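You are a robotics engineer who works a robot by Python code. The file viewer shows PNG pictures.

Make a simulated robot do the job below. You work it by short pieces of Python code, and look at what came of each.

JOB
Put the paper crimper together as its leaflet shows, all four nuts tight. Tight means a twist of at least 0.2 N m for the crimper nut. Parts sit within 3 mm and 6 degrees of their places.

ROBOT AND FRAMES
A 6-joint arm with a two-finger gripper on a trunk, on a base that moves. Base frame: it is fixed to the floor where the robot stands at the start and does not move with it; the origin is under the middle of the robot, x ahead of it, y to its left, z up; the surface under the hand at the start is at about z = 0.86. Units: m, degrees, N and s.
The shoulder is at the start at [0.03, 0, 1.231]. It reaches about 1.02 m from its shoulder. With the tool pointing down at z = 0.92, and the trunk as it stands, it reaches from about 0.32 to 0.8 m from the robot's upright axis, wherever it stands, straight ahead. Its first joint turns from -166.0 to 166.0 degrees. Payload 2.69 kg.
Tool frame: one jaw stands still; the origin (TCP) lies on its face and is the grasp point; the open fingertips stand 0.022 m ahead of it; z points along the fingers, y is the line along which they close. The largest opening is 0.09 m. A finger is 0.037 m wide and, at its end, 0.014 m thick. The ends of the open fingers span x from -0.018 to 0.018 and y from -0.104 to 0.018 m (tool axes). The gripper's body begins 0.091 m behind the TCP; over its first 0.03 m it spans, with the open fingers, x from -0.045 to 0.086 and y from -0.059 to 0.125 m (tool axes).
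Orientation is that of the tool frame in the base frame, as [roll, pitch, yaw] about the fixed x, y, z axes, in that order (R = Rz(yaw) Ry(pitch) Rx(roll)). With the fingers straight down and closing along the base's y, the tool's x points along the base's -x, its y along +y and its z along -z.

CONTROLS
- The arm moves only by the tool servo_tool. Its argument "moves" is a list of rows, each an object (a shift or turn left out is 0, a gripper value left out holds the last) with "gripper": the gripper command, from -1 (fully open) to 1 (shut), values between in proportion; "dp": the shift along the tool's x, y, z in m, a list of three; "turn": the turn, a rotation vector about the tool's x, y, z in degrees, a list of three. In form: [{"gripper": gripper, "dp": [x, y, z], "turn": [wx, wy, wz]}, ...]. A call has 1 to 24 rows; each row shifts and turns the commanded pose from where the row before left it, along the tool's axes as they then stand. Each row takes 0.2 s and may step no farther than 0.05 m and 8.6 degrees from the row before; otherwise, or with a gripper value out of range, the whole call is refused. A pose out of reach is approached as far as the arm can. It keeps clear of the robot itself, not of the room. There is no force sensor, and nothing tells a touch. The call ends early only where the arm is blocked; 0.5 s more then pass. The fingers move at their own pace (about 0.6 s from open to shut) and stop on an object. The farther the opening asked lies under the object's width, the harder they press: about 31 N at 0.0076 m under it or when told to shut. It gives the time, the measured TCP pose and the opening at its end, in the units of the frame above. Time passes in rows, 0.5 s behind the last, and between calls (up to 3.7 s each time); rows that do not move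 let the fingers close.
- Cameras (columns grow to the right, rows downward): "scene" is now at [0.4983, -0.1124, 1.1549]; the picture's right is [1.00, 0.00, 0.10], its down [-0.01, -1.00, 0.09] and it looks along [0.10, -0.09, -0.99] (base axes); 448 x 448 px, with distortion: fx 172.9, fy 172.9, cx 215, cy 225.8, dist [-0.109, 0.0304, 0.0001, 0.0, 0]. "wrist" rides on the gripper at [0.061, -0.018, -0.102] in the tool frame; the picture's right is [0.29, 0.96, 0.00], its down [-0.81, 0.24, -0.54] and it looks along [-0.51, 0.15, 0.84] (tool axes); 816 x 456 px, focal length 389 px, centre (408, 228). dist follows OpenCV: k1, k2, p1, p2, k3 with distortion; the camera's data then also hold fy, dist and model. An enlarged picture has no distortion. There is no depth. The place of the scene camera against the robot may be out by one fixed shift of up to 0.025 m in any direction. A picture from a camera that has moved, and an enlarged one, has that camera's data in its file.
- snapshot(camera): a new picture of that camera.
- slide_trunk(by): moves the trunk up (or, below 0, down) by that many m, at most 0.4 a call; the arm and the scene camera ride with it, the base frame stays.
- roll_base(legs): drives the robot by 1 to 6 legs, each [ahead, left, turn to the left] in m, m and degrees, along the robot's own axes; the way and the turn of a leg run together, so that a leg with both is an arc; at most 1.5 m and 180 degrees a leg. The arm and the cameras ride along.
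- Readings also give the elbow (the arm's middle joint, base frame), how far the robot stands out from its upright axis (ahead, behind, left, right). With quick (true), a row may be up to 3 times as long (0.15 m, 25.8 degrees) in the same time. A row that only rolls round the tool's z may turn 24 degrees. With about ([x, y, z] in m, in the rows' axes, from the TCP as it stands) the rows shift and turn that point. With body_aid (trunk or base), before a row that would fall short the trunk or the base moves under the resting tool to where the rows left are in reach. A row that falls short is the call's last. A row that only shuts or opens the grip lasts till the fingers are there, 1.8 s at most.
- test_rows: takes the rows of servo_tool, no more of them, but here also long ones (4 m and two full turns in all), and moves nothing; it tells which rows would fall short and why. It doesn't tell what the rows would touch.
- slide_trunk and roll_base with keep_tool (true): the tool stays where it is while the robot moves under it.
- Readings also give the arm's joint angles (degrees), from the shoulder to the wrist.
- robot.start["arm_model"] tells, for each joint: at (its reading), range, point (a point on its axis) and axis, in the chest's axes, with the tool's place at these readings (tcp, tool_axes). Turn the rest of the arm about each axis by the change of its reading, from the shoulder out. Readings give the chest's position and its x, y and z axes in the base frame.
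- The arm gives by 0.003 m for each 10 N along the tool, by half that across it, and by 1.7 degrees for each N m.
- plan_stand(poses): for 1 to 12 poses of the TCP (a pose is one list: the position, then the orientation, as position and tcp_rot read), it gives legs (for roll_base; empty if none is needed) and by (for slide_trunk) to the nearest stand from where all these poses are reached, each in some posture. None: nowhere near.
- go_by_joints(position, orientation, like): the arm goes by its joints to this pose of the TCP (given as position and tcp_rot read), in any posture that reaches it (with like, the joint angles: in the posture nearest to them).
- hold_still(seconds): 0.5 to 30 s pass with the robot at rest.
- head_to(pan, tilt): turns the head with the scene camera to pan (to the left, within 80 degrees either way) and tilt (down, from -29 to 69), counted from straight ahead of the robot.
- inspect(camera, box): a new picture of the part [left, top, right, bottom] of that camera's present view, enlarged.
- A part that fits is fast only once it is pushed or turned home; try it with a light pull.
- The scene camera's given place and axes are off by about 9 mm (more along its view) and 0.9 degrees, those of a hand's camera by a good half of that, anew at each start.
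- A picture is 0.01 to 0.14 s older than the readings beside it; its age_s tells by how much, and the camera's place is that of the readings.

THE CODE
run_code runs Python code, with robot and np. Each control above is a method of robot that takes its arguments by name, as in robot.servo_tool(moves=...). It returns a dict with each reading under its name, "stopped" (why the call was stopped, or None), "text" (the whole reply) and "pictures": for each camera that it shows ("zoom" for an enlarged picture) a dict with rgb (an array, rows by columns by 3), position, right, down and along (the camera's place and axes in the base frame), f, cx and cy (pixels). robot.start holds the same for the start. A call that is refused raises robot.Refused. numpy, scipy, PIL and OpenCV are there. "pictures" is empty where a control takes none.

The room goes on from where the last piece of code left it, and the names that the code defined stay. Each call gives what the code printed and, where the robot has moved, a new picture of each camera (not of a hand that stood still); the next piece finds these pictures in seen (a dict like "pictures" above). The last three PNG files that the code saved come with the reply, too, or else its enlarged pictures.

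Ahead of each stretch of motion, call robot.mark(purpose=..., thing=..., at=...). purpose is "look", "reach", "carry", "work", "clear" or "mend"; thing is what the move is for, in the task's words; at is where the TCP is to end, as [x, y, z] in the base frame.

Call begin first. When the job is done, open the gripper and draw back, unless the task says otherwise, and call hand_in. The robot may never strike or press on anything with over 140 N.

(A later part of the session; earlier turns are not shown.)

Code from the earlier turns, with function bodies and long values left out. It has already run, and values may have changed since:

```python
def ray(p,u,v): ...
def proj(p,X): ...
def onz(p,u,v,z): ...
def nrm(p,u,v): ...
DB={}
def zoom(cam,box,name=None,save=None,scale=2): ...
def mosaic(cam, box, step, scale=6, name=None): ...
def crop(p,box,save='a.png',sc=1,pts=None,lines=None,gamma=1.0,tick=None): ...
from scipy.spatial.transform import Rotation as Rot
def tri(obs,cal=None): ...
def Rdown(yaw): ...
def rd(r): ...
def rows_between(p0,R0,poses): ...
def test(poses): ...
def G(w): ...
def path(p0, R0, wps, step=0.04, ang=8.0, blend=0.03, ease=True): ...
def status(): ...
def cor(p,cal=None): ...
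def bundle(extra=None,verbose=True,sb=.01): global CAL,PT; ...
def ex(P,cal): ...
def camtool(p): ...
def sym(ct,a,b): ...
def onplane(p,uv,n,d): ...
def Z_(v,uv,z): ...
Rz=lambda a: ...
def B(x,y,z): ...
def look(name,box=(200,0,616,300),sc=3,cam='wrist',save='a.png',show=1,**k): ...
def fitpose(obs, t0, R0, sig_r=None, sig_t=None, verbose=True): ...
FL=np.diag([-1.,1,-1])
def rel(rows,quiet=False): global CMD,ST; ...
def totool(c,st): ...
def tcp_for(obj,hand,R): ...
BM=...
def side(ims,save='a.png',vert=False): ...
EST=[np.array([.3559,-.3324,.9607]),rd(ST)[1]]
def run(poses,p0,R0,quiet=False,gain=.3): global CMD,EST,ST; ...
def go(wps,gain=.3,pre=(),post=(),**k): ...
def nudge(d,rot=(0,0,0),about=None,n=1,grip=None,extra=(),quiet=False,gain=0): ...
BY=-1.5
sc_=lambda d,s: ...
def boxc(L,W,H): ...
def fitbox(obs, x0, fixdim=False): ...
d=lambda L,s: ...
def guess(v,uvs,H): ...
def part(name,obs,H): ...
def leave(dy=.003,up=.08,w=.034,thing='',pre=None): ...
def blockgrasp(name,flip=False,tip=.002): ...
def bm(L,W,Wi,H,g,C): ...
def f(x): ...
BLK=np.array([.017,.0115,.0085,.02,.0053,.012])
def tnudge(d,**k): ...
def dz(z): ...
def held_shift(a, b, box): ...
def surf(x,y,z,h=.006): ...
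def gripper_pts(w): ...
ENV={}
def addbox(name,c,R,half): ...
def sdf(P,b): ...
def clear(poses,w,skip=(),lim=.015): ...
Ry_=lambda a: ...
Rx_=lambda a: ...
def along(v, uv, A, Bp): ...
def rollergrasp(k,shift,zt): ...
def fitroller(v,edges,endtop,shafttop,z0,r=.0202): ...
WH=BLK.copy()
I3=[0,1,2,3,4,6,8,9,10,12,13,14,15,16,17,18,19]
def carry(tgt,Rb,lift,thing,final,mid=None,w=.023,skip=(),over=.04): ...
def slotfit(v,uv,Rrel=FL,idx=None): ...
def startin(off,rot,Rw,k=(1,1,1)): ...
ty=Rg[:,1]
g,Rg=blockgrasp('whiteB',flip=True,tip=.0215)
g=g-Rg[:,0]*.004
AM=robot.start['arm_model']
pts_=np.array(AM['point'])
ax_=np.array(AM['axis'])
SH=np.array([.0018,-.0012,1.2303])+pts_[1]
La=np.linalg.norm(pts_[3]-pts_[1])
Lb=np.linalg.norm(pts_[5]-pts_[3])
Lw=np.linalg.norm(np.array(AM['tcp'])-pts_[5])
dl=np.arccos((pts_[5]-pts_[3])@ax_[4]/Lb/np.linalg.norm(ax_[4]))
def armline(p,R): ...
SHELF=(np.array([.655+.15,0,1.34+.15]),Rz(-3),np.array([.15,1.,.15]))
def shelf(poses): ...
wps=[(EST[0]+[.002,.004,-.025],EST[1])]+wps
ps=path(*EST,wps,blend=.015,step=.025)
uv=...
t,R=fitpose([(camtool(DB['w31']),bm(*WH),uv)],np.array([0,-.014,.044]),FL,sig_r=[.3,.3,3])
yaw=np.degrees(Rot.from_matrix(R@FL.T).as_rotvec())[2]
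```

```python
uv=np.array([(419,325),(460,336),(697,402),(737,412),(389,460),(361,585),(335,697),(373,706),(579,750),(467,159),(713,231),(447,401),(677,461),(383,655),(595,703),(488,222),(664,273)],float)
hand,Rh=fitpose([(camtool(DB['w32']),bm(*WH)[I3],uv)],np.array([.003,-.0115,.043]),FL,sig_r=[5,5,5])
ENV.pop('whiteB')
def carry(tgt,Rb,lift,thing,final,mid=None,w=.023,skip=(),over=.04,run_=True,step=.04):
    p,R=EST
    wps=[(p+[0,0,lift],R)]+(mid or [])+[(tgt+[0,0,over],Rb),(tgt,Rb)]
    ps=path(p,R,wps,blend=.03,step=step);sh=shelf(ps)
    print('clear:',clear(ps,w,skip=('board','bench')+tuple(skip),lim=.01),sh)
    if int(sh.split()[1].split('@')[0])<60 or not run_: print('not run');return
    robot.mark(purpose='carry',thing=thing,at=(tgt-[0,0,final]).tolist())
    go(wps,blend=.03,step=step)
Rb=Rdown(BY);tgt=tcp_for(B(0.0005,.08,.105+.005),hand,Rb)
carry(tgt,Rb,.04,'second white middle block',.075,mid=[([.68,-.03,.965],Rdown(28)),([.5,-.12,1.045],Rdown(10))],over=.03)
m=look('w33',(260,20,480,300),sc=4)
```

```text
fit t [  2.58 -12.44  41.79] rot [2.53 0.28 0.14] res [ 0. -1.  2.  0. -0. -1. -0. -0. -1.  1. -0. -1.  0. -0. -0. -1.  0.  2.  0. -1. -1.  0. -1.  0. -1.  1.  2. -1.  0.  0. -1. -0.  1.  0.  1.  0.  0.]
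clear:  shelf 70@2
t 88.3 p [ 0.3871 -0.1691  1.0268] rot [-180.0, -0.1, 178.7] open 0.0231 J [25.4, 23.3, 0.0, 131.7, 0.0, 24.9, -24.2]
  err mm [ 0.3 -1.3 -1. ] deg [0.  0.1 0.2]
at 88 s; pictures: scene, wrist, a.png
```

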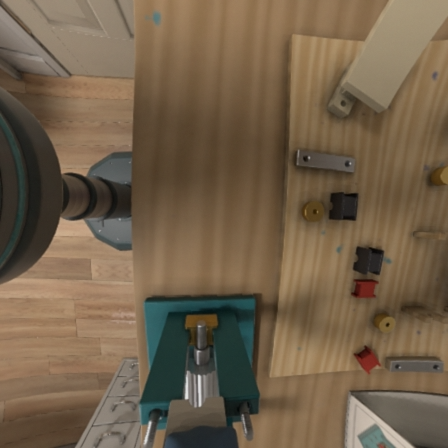

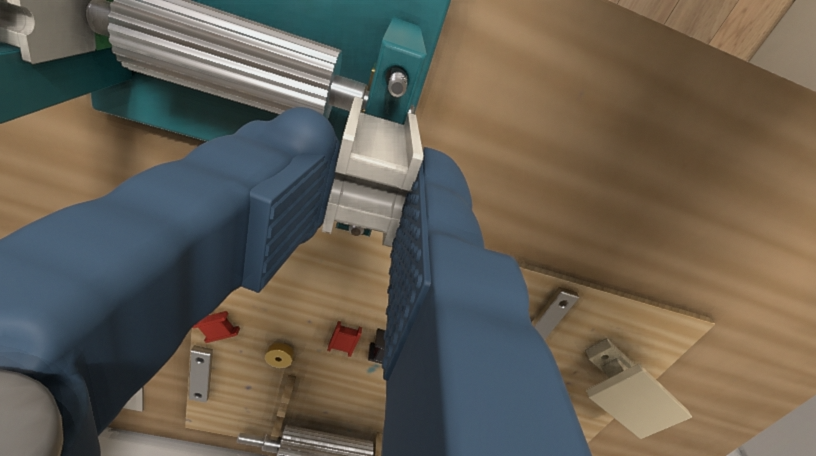

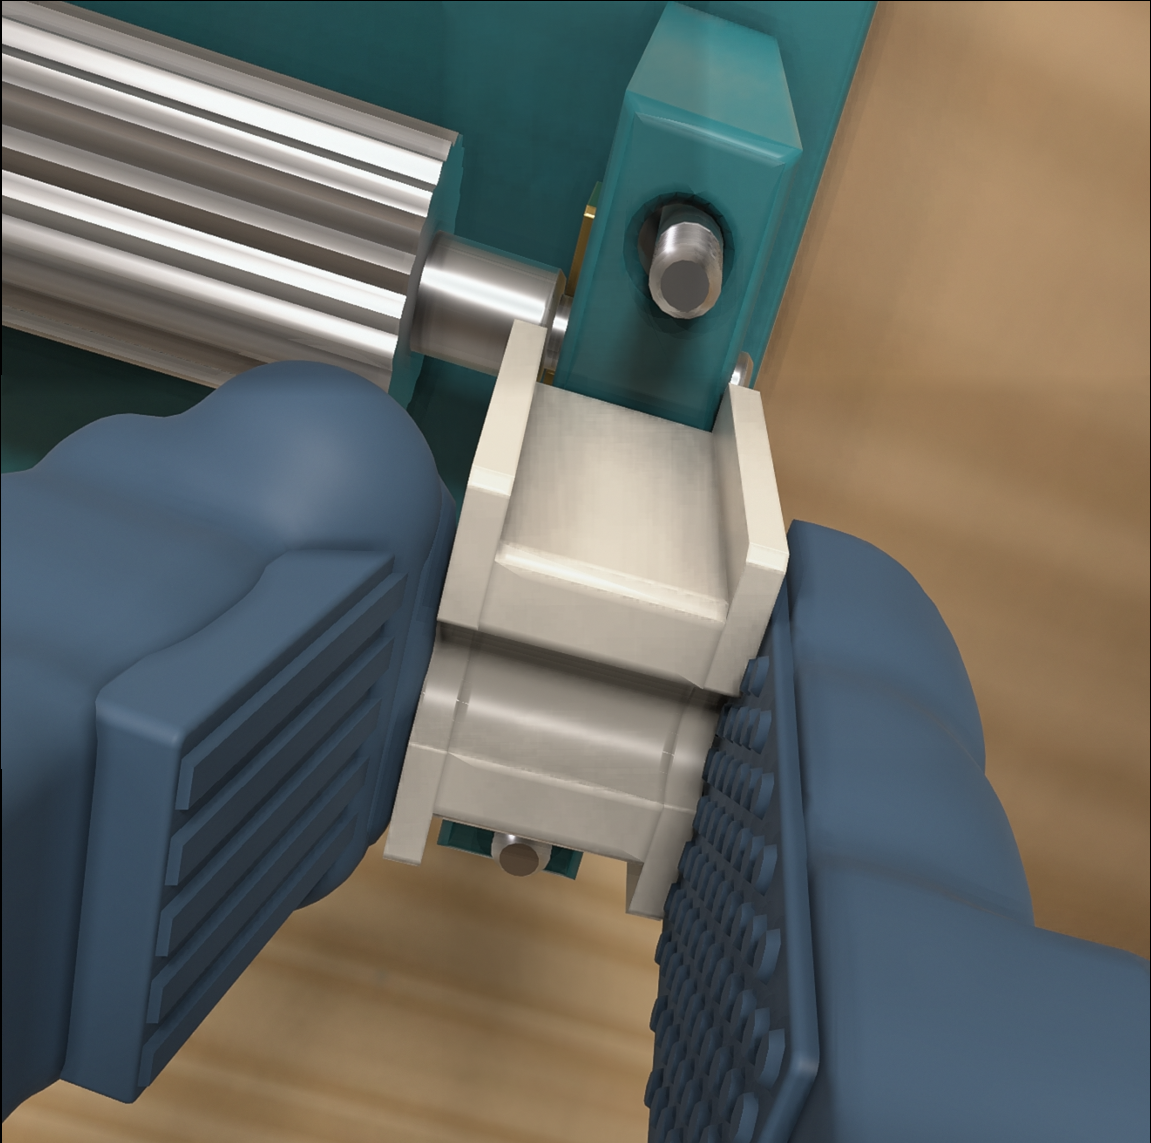

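```python
off,rot,Rw=slotfit('w33',[(626,92),(802,151),(438,843),(575,879),(680,244)])
```

```text
fit t [ -0.04 -11.54  43.73] rot [-0.02  0.01  0.33] res [ 2. -1. -1. -1.  1.  1. -1. -1. -0.  4. -0.  0.  0.]
offset [ 2.61  0.92 -1.94] rot [ 2.55 -0.26 -0.19]
at 88 s; pictures: none, as the robot has not moved
```

```python
def startin(off,rot,Rw,k=(1,1,1),steps=(.001,.004,.005,.004)):
    cb=EST[0]+EST[1]@hand
    return nudge(Rw@[off[0],off[1],0],Rw@(np.array(rot)*k),about=cb,extra=[dz(-s) for s in steps])
startin(off,rot,Rw,k=(1,.7,1))
m=look('w34',(260,20,480,300),sc=4,show=.5)
print(held_shift('w33','w34',(470,520,740,820)))
```

```text
t 89.7 p [ 0.3889 -0.1701  1.0113] rot [177.5, 0.3, 178.3] open 0.0231 J [26.9, 25.7, 0.0, 130.9, 6.0, 24.2, -30.7]
  err mm [-0.5 -0.9 -2.7] deg [-0.05 -0.14 -0.06]
(0, 0, 0.99)
at 90 s; pictures: scene, wrist, a.png
```

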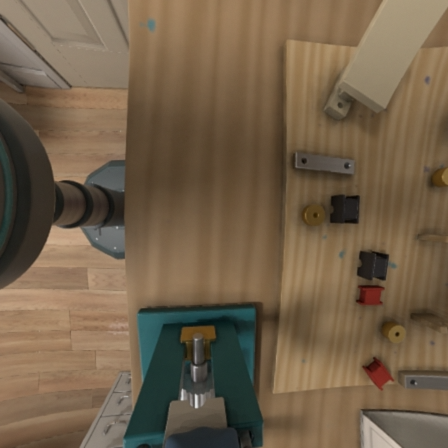

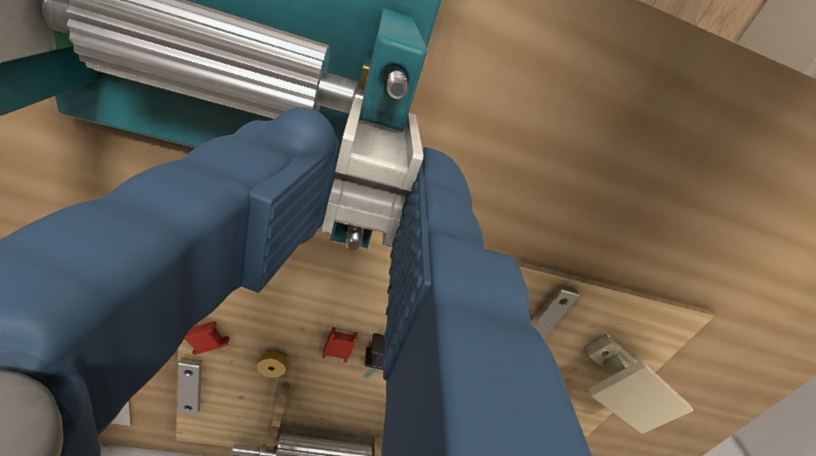

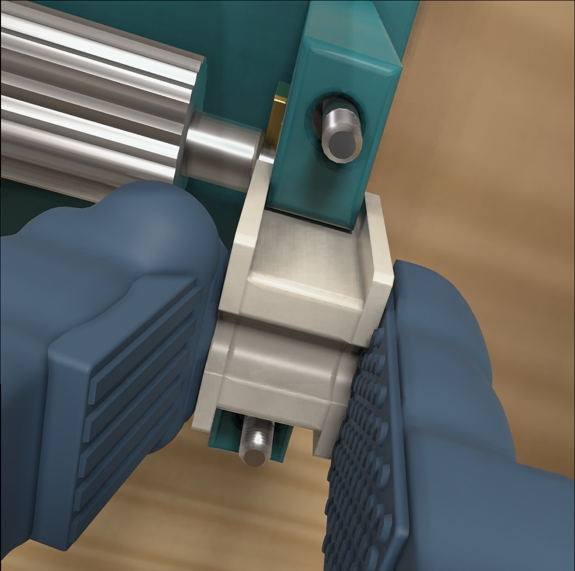

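```python
nudge([0,0,-.051],n=3,extra=[dz(-.007)])
m=look('w35',(260,20,480,300),sc=4,show=.5)
addbox('whiteL',B(0,.08,.055),Rz(BY),[.017,.0115,.02])
g,Rg,c=rollergrasp('R2',.003,-.002);ty=Rg[:,1]
p0,R0=EST;p1=p0+R0[:,1]*.002+[0,0,.08]
wps=[([.5,-.16,1.03],Rdown(40),.05),([.66,-.15,.965],Rg),(g+ty*.003+[0,0,.06],Rg),(g+ty*.003,Rg)]
ps=path(p1,R0,wps,blend=.03);print(g,len(ps),clear(ps,.05,lim=.02),shelf(ps))
```

```text
t 90.8 p [ 0.3884 -0.1704  0.9552] rot [177.5, 0.2, 178.3] open 0.0231 J [26.8, 34.0, 0.0, 130.6, 8.5, 16.2, -33.4]
  err mm [-1.  -1.2 -0.8] deg [-0.05 -0.04 -0.06]
[ 0.7578 -0.1476  0.8955] 16 R2cradle-fixed 1.0@15; R2-fixed 2.0@14; board-fixed 2.9@15; R2-moving 4.6@15; R2cradle-moving 4.6@15; R1cradle-fixed 6.8@15; bench-fixed 9.5@15; board-moving 13.0@15; R2shaft-fixed 18.0@14; rodLF-fixed 18.1@1; bench-moving 19.6@15 shelf 74@12
at 91 s; pictures: scene, wrist, a.png
```

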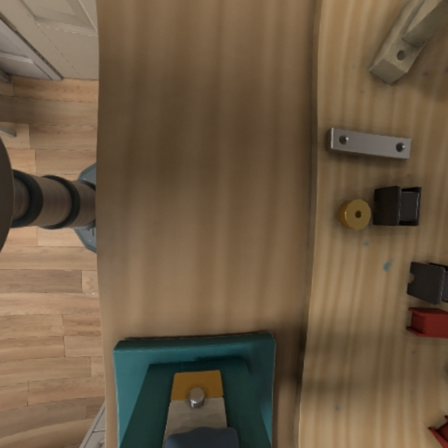

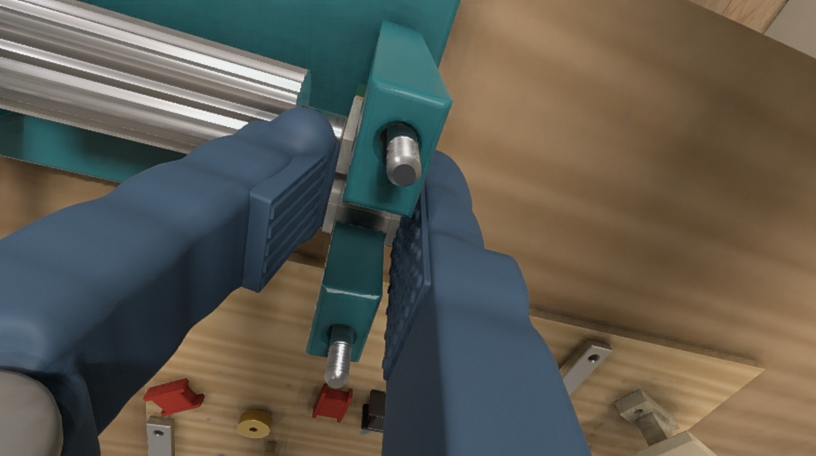

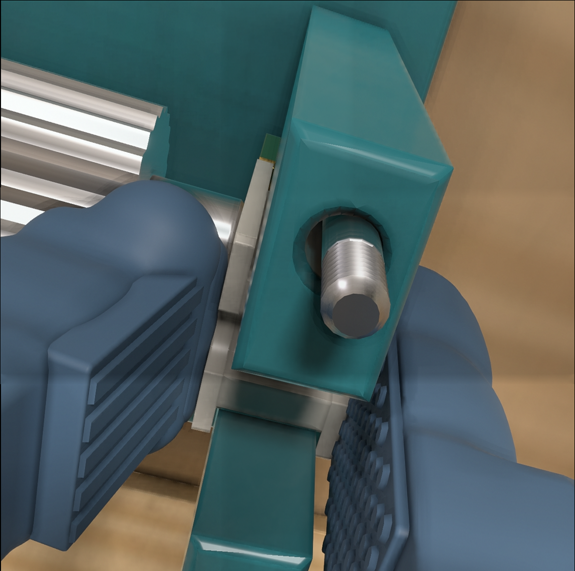

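```python
g=g+[0,0,.001];wps[-1]=(g+ty*.003,Rg)
leave(dy=.002,up=.08,w=.033,thing='second white middle block')
robot.mark(purpose='reach',thing='upper roller',at=g.tolist())
go(wps,blend=.03)
m=look('w36',(200,0,500,420),sc=2.5)
```

```text
t 96.9 p [ 0.7546 -0.1453  0.8962] rot [-179.9, 0.0, -93.7] open 0.0497 J [11.4, 73.2, 0.0, 50.2, 0.1, 56.4, -97.8]
  err mm [-0.2  2.1 -0.3] deg [-0.01 -0.1   0.04]
at 97 s; pictures: scene, wrist, a.png
```

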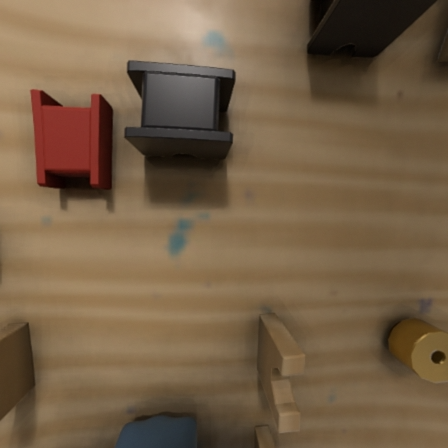

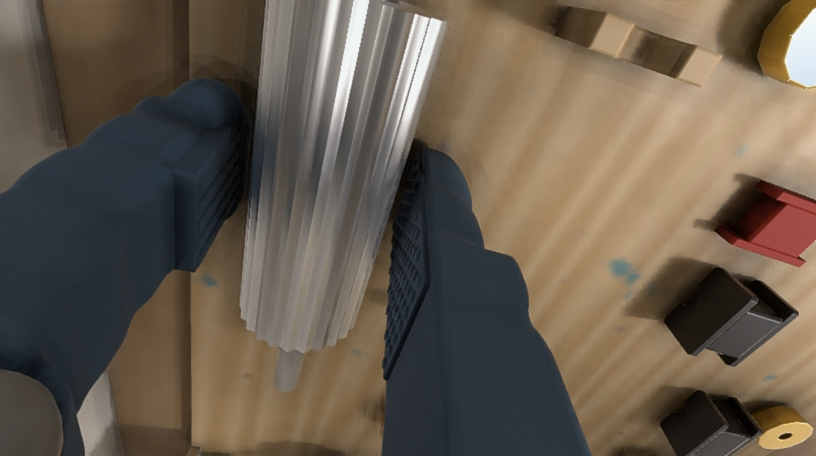

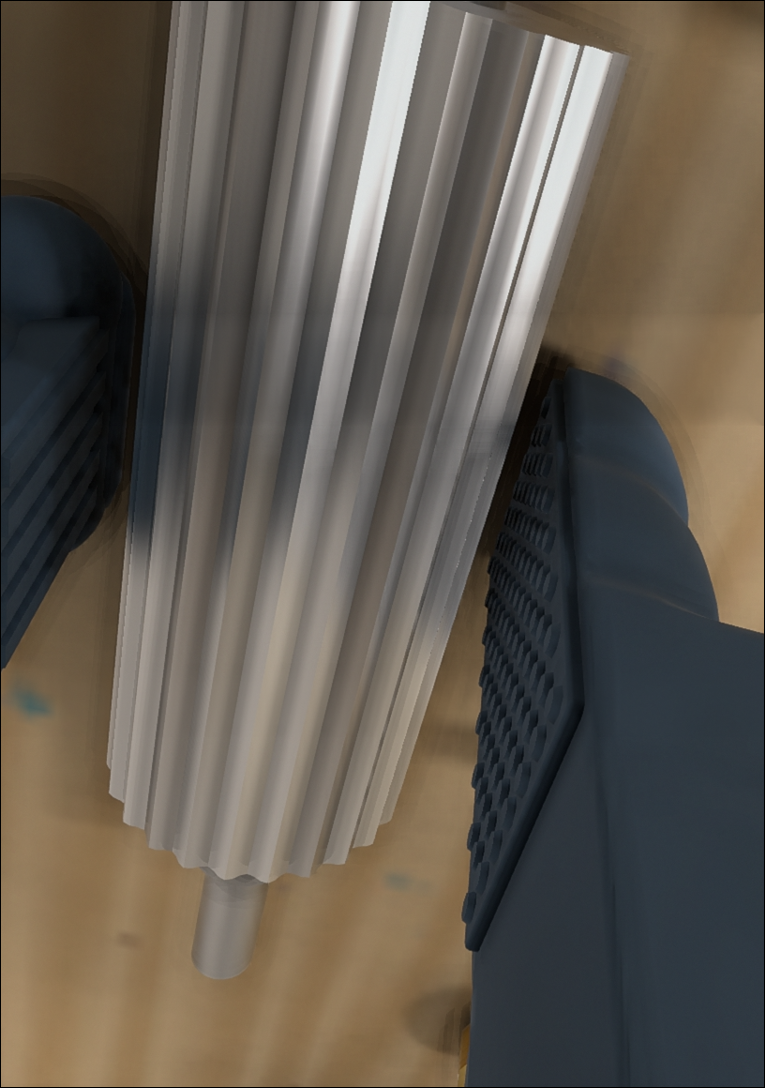

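```python
ro=fitroller('w36',[(172,1),(107,765),(631,56),(392,815)],(265,882),(219,979),0)
nudge(EST[1]@np.array([0,ro[0]+.0202,np.clip(ro[1]+.0015,0,.002)]),(0,0,-np.degrees(ro[2])),grip=G(.046),extra=[([0,0,0],1)])
m=look('w37',(200,0,500,420),sc=2.5)
```

```text
y -24.0 z 0.1 yaw -0.47 res [ 0.4 -0.4  0.3 -0.4  0.1] body end [-45.5 -18.3 -20.1] shaft end [-91.  -22.4  -4.4]
t 97.5 p [ 0.7591 -0.1459  0.8955] rot [-179.8, 0.1, -93.3] open 0.0377 J [11.5, 74.1, 0.0, 48.2, 0.1, 57.3, -98.2]
  err mm [0.6 1.1 0.7] deg [ 0.09 -0.18 -0.04]
at 98 s; pictures: scene, wrist, a.png
```

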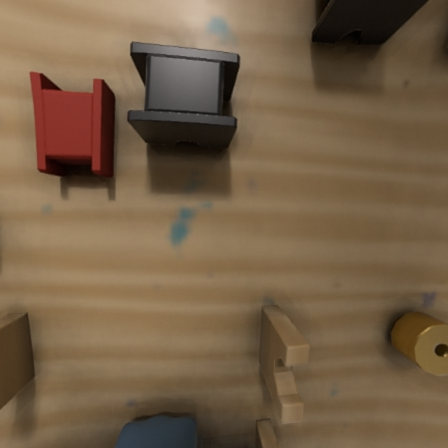

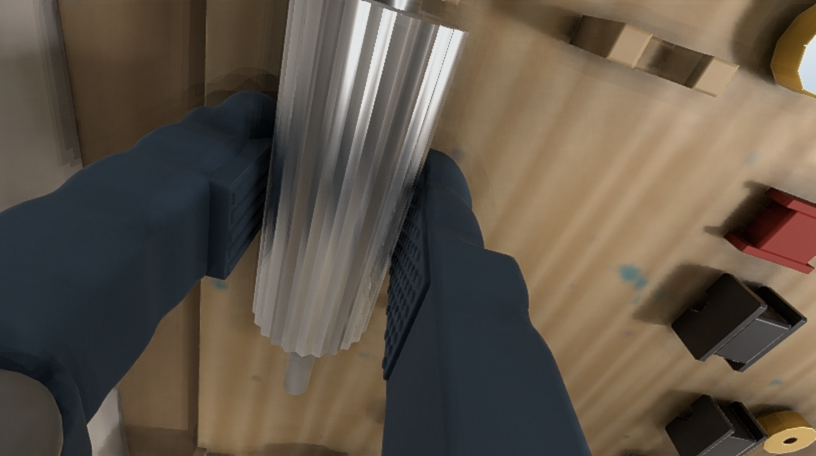

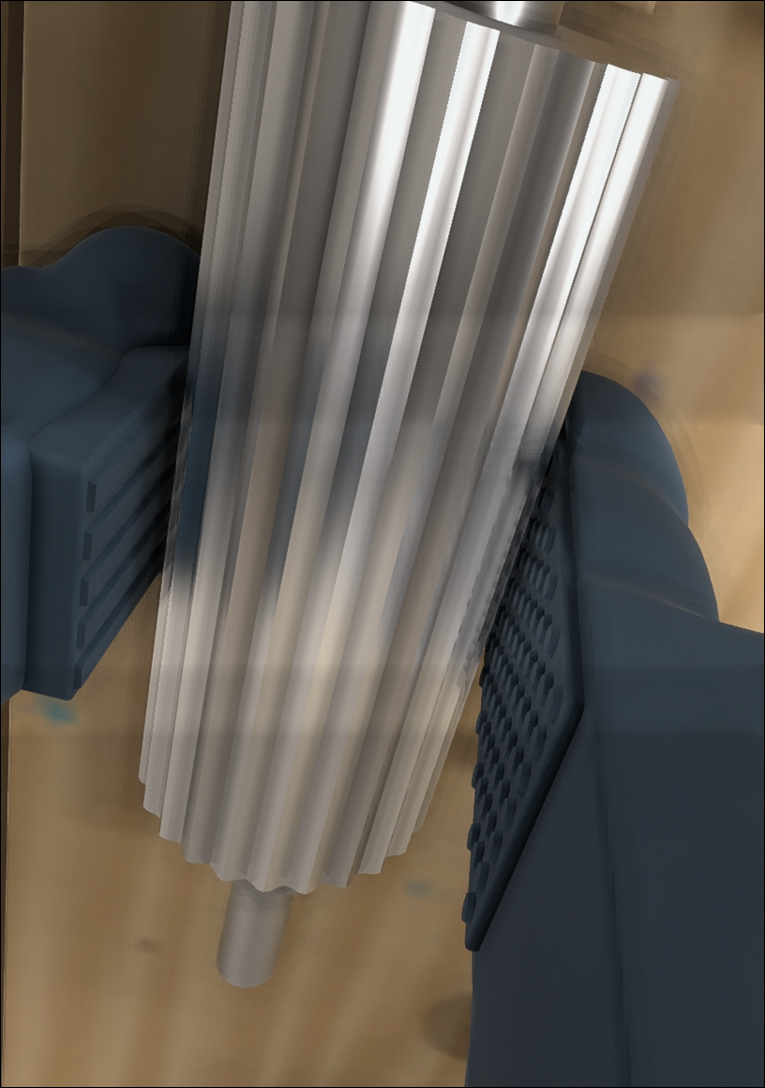

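```python
ro=fitroller('w37',[(231,1),(139,775),(681,82),(417,830)],(304,894),(245,987),-.0015)
hand=np.array([(ro[3]+ro[4])/2,ro[0],ro[1]]);Rb=Rdown(BY+90+.3)
tgt=tcp_for(B(0.001,0.0005,.105+.008),hand,Rb);print(hand,tgt)
for k in('R2','R2shaft'): ENV.pop(k)
carry(tgt,Rb,.055,'upper roller',.038,mid=[([.65,-.17,.97],Rb),([.48,-.23,1.04],Rb)],w=.038,over=.05,step=.035,skip=('R2cradle','R1cradle'))
m=look('w38',(100,130,560,456),sc=3)
```

```text
y -19.3 z -0.1 yaw -0.03 res [ 0.6 -1.   0.6 -0.9  1. ] body end [-46.  -13.2 -20.3] shaft end [-91.5 -18.1  -4.6]
[ 0.0032 -0.0193 -0.0001] [ 0.363  -0.256   0.9889]
clear:  shelf 76@2
t 101.4 p [ 0.3607 -0.2566  0.9881] rot [-180.0, 0.3, -91.3] open 0.0377 J [38.0, 30.6, 0.0, 127.5, 0.8, 21.8, -127.6]
  err mm [-2.3 -0.6 -0.8] deg [ 0.3  -0.01 -0.1 ]
at 101 s; pictures: scene, wrist, a.png
```

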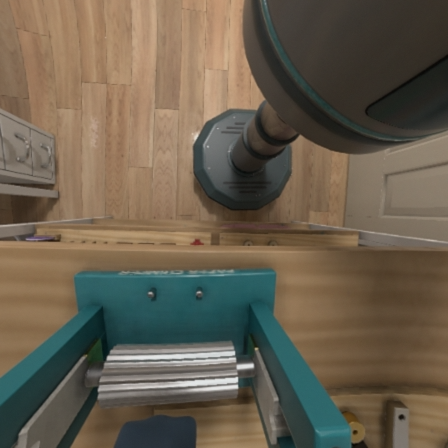

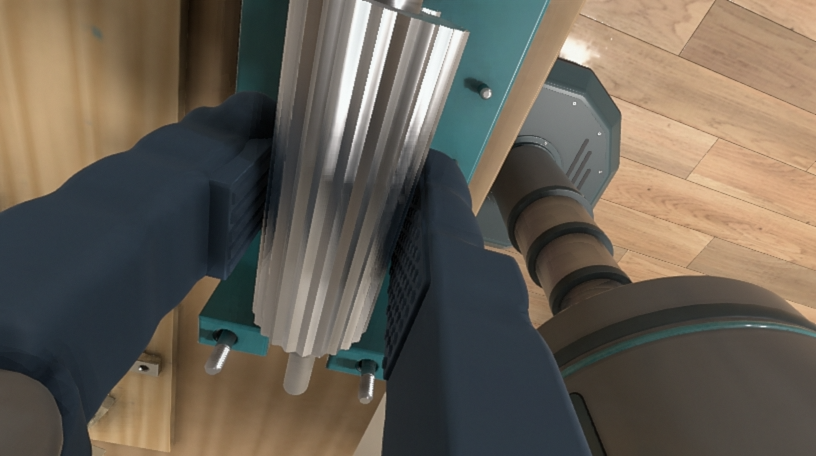

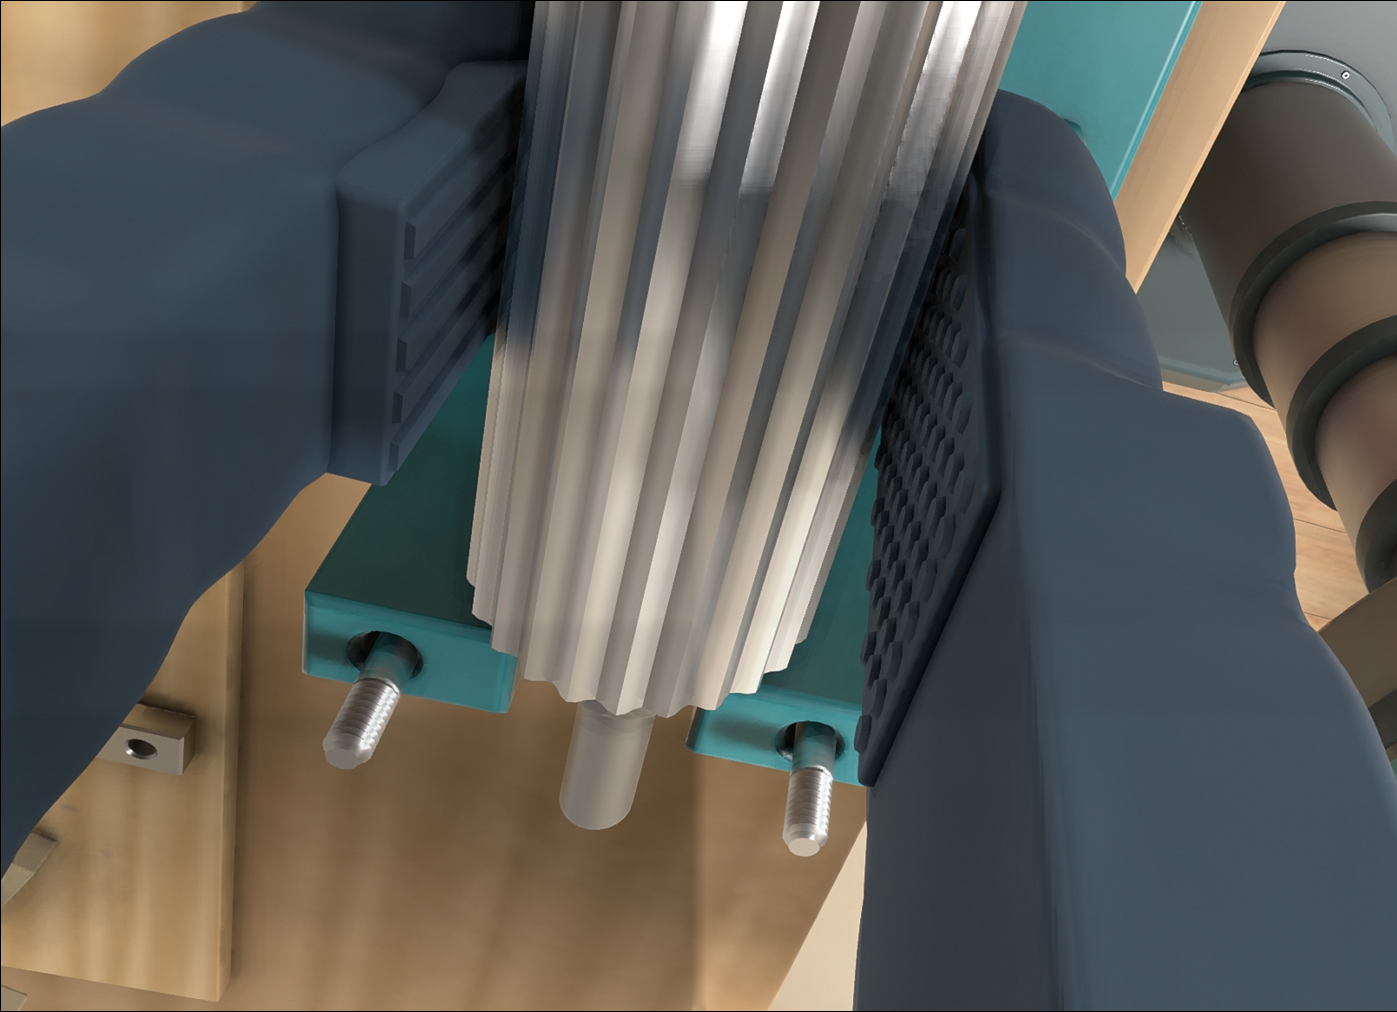

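```python
ct=camtool(DB['w38']);c1=camtool(seen['wrist'])
tb,Rb_=fitpose([(ct,[BM['LF'],BM['LN']],[(345,759),(804,846)]),(c1,[BM['pR']],[(486.5,93.5)])],np.array([.003,-.019,.112]),Rdown(90).T,sig_r=[.25,.25,3])
hand[2]=-.001
print('roller centre in base axes',np.round(Rb_.T@(hand-tb)*1e3,2))
print('shaft end',np.round(Rb_.T@(onplane(ct,(593,829),[0,0,1],hand[2]-.0045)-tb)*1e3,1),'body end',np.round(Rb_.T@(onplane(ct,(667,717),[0,0,1],hand[2]-.0197)-tb)*1e3,1))
print('frame',[np.round(Rb_.T@(onplane(ct,uv,Rb_[:,2],Rb_[:,2]@tb+.1047)-tb)*1e3,1) for uv in[(305,591),(302,671),(507,713),(686,749)]])
```

```text
fit t [  1.62 -20.16 111.46] rot [-0.08  0.09 -0.1 ] res [-1.  0.  1. -0. -0.  1. -0.  1. -0.]
roller centre in base axes [ -0.97  -1.79 112.46]
shaft end [ -2.   91.6 117.1] body end [ -7.3  46.7 132.2]
frame [array([ 41.3,  71.6, 104.7]), array([ 41.4,  87.5, 104.7]), array([ 13.7,  87.8, 104.7]), array([-11.7,  87.9, 104.7])]
at 101 s; pictures: none, as the robot has not moved
```

```python
cb=EST[0]+EST[1]@hand
nudge(Rz(BY)@[.002,.0023,-.004],(0,0,-.3),about=cb,extra=[dz(-.015),dz(-.01),dz(-.005),dz(-.003)])
m=look('w39',(100,130,560,456),sc=3,show=.7)
```

```text
t 102.5 p [ 0.3634 -0.2557  0.9523] rot [-179.7, 0.0, -91.8] open 0.0377 J [37.6, 35.6, 0.0, 127.4, 0.7, 16.6, -126.5]
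  err mm [-1.  -1.9  0.6] deg [-0.1  -0.3  -0.27]
at 103 s; pictures: scene, wrist, a.png
```

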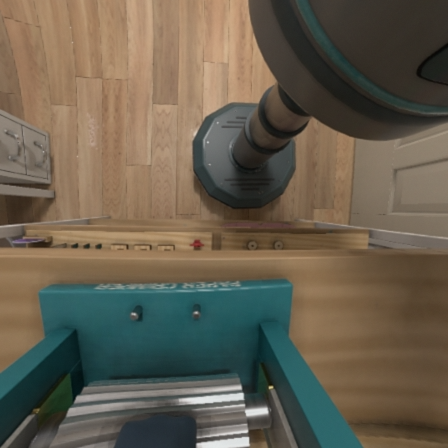

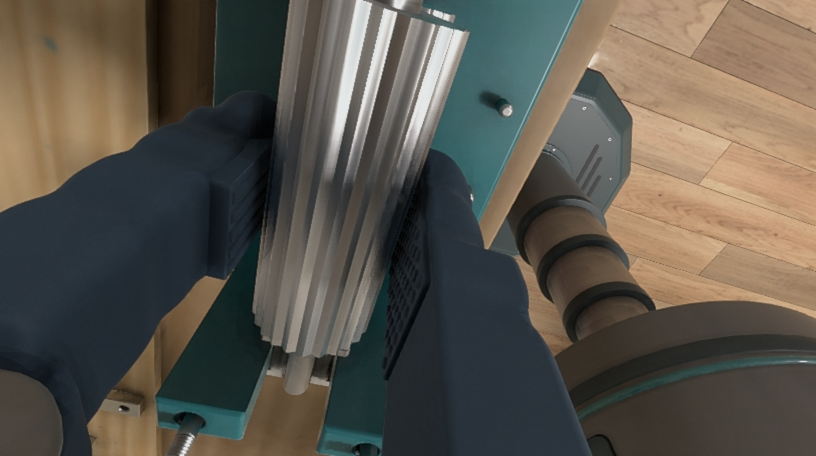

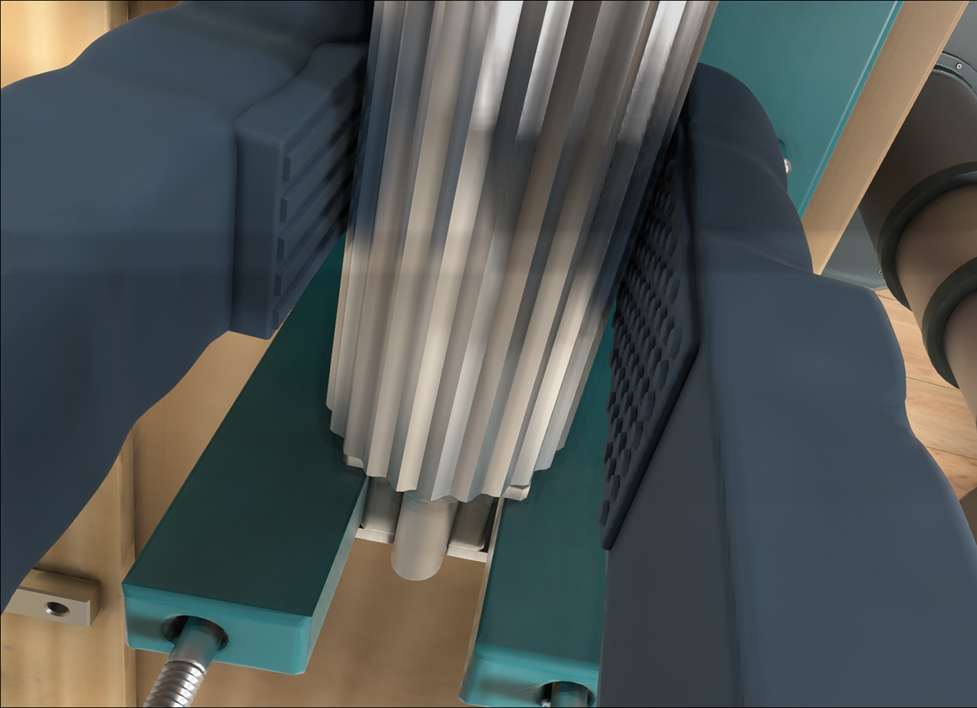

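```python
addbox('roll2',B(0,0,.075),Rz(BY),[.02,.05,.02]);addbox('shaft2',B(0,0,.075),Rz(BY),[.005,.094,.005])
g,Rg=blockgrasp('blackB',flip=True,tip=.004);ty=Rg[:,1]
p0,R0=EST;p1=p0+R0[:,1]*.002+[0,0,.075]
wps=[([.48,-.2,1.02],Rdown(86),.034),(g+ty*.003+[0,0,.075],Rg),(g+ty*.003,Rg)]
ps=path(p1,R0,wps,blend=.04);c_=clear(ps,.048,lim=.012);print(g,len(ps),c_,shelf(ps))
leave(dy=.002,up=.075,w=.048,thing='upper roller')
robot.mark(purpose='reach',thing='black cap block',at=g.tolist())
go(wps,blend=.04)
m=look('w40',(260,60,480,300),sc=4,gamma=.6)
```

```text
[ 0.5988 -0.1202  0.8966] 10 blackB-fixed 3.0@9; board-fixed 4.0@9; bench-fixed 10.6@9 shelf 130@6
t 106.6 p [ 0.5961 -0.12    0.8965] rot [-180.0, 0.0, -95.6] open 0.0336 J [12.1, 53.6, 0.0, 95.9, 0.1, 30.2, -96.5]
  err mm [ 0.3 -0.1 -0.1] deg [-0.   -0.    0.37]
at 107 s; pictures: scene, wrist, a.png
```

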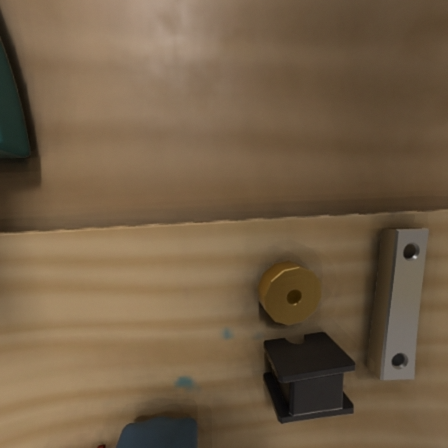

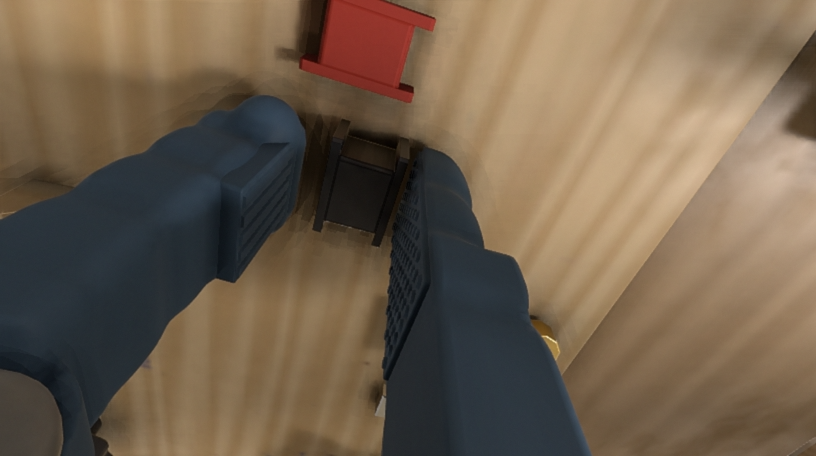

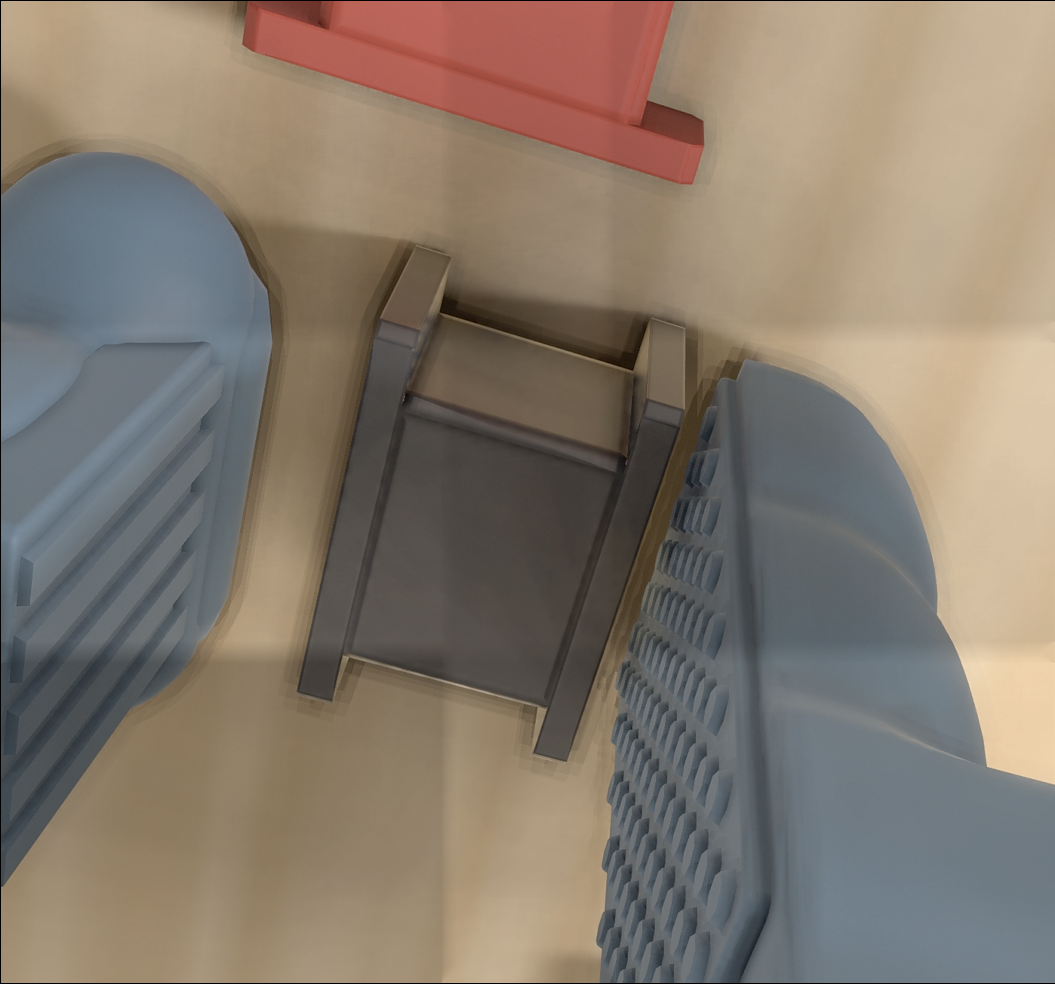

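```python
IK=[0,1,2,3,8,9,10,11,12,13,14,15,16,17,18,19]
uv=np.array([(375,337),(413,347),(643,416),(681,427),(298,690),(333,700),(533,753),(567,761),(416,246),(686,326),(403,412),(622,473),(346,654),(548,707),(441,312),(635,372)],float)
t,R=fitpose([(camtool(DB['w40']),bm(*BLK)[IK],uv)],np.array([0,-.014,.026]),FL,sig_r=[.3,.3,3])
yaw=np.degrees(Rot.from_matrix(R@FL.T).as_rotvec())[2]
look('s40',(230,200,448,448),sc=5,cam='scene',save=None)
nudge(EST[1]@np.array([t[0],t[1]+.011,np.clip(t[2]-.0248,0,.002)]),(0,0,-yaw),grip=G(.029),extra=[dz(0),([0,0,0],1)])
m=look('w41',(260,60,480,300),sc=4,gamma=.6)
```

```text
fit t [ -1.2  -13.85  25.78] rot [-0.1   0.11  0.47] res [ 1. -1.  3.  2. -2. -1. -1. -0.  0.  2.  1.  2. -0.  0. -0.  1.  2. -1. -1.  1. -1. -2.  0.  1. -0. -1. -0. -1. -1.  0. -1. -2. -0.  1.  0.]
t 107.7 p [ 0.5982 -0.1205  0.8968] rot [-180.0, 0.1, -96.2] open 0.0219 J [12.0, 54.0, 0.0, 95.2, 0.2, 30.8, -96.0]
  err mm [-0.7 -1.5  1.2] deg [ 0.1  -0.01  0.13]
at 108 s; pictures: scene, wrist, a.png
```

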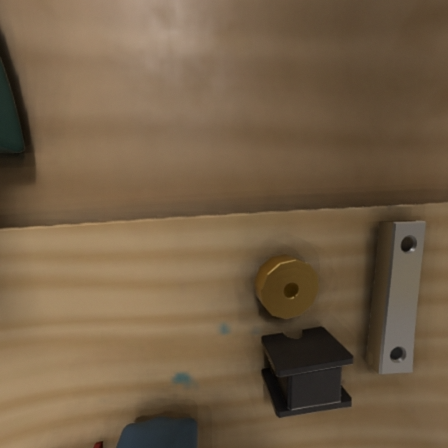

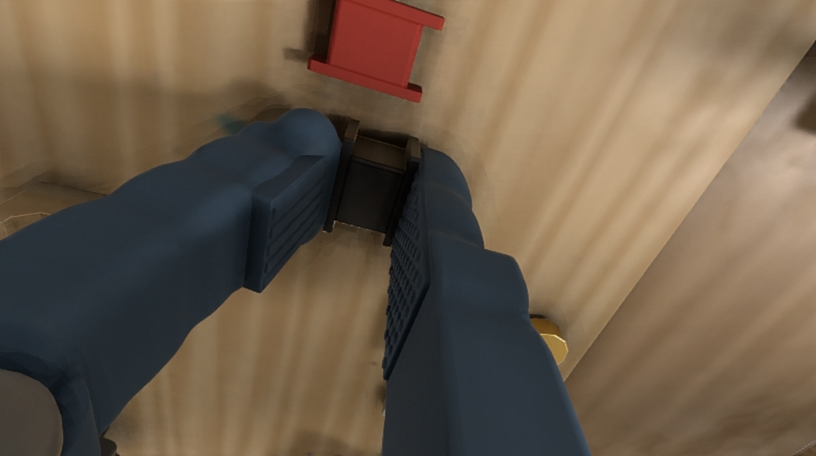

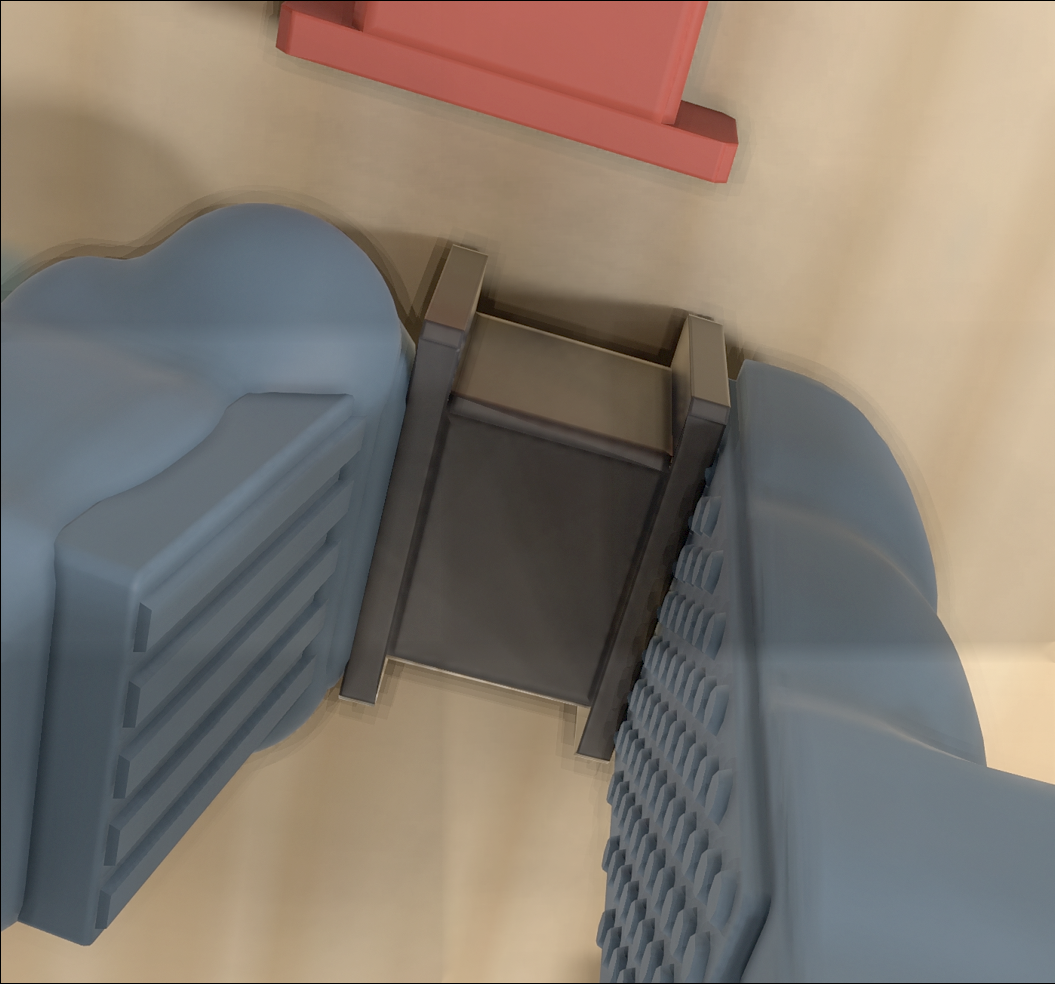

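```python
uv=np.array([(420,338),(457,348),(688,414),(726,424),(340,694),(376,703),(577,752),(610,760),(454,244),(722,323),(449,413),(668,472),(388,656),(591,706),(479,312),(672,368)],float)
hand,Rh=fitpose([(camtool(DB['w41']),bm(*BLK)[IK],uv)],np.array([0,-.0115,.025]),FL,sig_r=[3,3,3])
ENV.pop('blackB')
Rb=Rdown(BY);tgt=tcp_for(B(0.0005,.08,.105+.005),hand,Rb)
carry(tgt,Rb,.09,'black cap block',.033,mid=[([.47,-.15,1.04],Rdown(25))],over=.035)
m=look('w42',(260,20,480,300),sc=4,gamma=.7)
```

```text
fit t [  0.01 -10.8   25.48] rot [ 0.58  0.28 -0.06] res [ 0. -0.  4.  1. -1. -1. -0.  0.  1.  1.  1.  1. -1.  1. -0.  1.  1.  0.  1.  0. -2. -2. -1.  1.  1. -1.  0. -1. -2. -1. -0. -1.  0.  0. -0.]
clear: frameL-fixed 8.9@14 shelf 118@2
t 111.2 p [ 0.3836 -0.1703  1.0118] rot [179.8, 0.0, 178.3] open 0.0219 J [26.0, 25.1, 0.0, 132.3, 0.6, 22.4, -24.9]
  err mm [-0.6 -1.   0.3] deg [ 0.2  -0.01 -0.2 ]
at 111 s; pictures: scene, wrist, a.png
```

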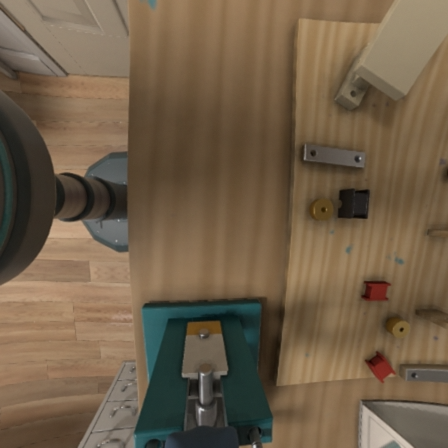

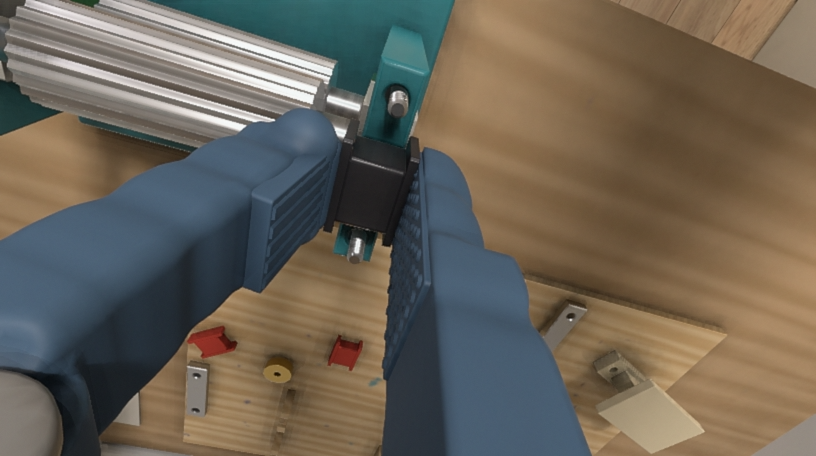

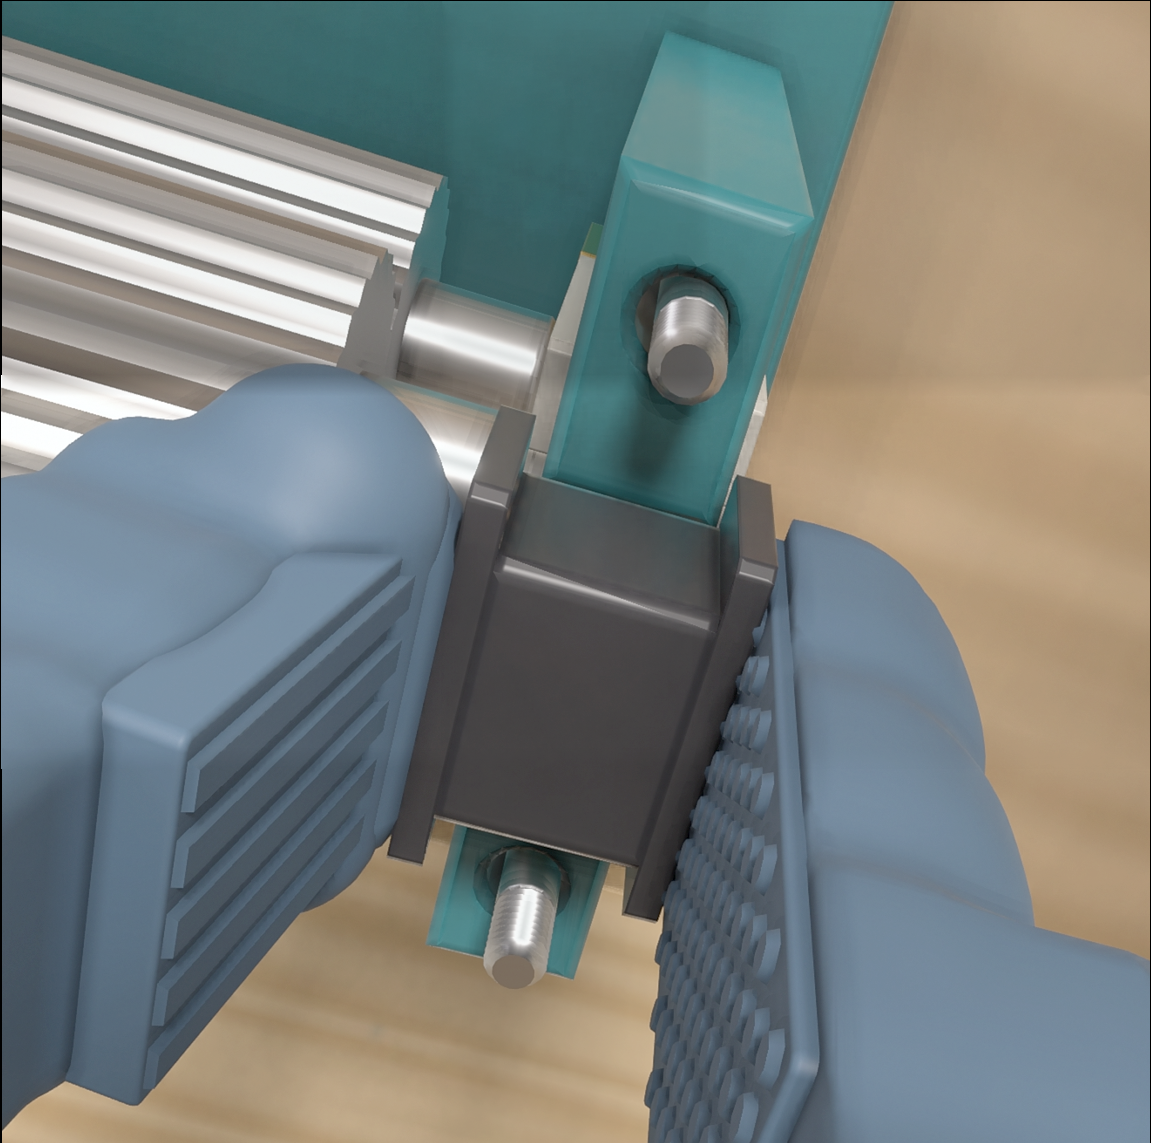

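```python
off,rot,Rw=slotfit('w42',[(622,155),(813,218),(427,943),(574,979),(682,320),(522,881)])
```

```text
fit t [ -2.59 -10.02  29.  ] rot [-0.02  0.03 -0.01] res [ 2. -0. -1. -2.  1.  0. -2. -1. -1.  2.  1.  1. -0.  0. -0.]
offset [ 2.6   0.77 -3.51] rot [ 0.6  -0.24 -0.05]
at 111 s; pictures: none, as the robot has not moved
```

```python
startin(off,rot,Rw,k=(.6,.5,1),steps=(.002,.004,.005,.004))
m=look('w43',(260,20,480,300),sc=4,show=.5,gamma=.7)
sh=held_shift('w42','w43',(470,520,740,820));print(sh)
if abs(sh[0])+abs(sh[1])<=3:
    nudge([0,0,-.012],extra=[dz(-.0045)])
    m=look('w44',(200,20,480,330),sc=4,show=.7,gamma=.7)
```

```text
t 112.6 p [ 0.3874 -0.1709  0.9958] rot [179.8, 0.0, 178.3] open 0.0219 J [25.6, 27.6, 0.0, 131.9, 0.7, 20.4, -24.7]
  err mm [ 0.8 -1.8 -0.8] deg [-0.22  0.13 -0.09]
(0, 0, 0.83)
t 113.5 p [ 0.3863 -0.1708  0.9825] rot [-179.9, 0.3, 178.4] open 0.0219 J [25.5, 29.6, 0.0, 131.9, 0.1, 18.1, -24.2]
  err mm [-0.3 -1.7  2.4] deg [-0.53 -0.16  0.01]
at 113 s; pictures: scene, wrist, a.png
```

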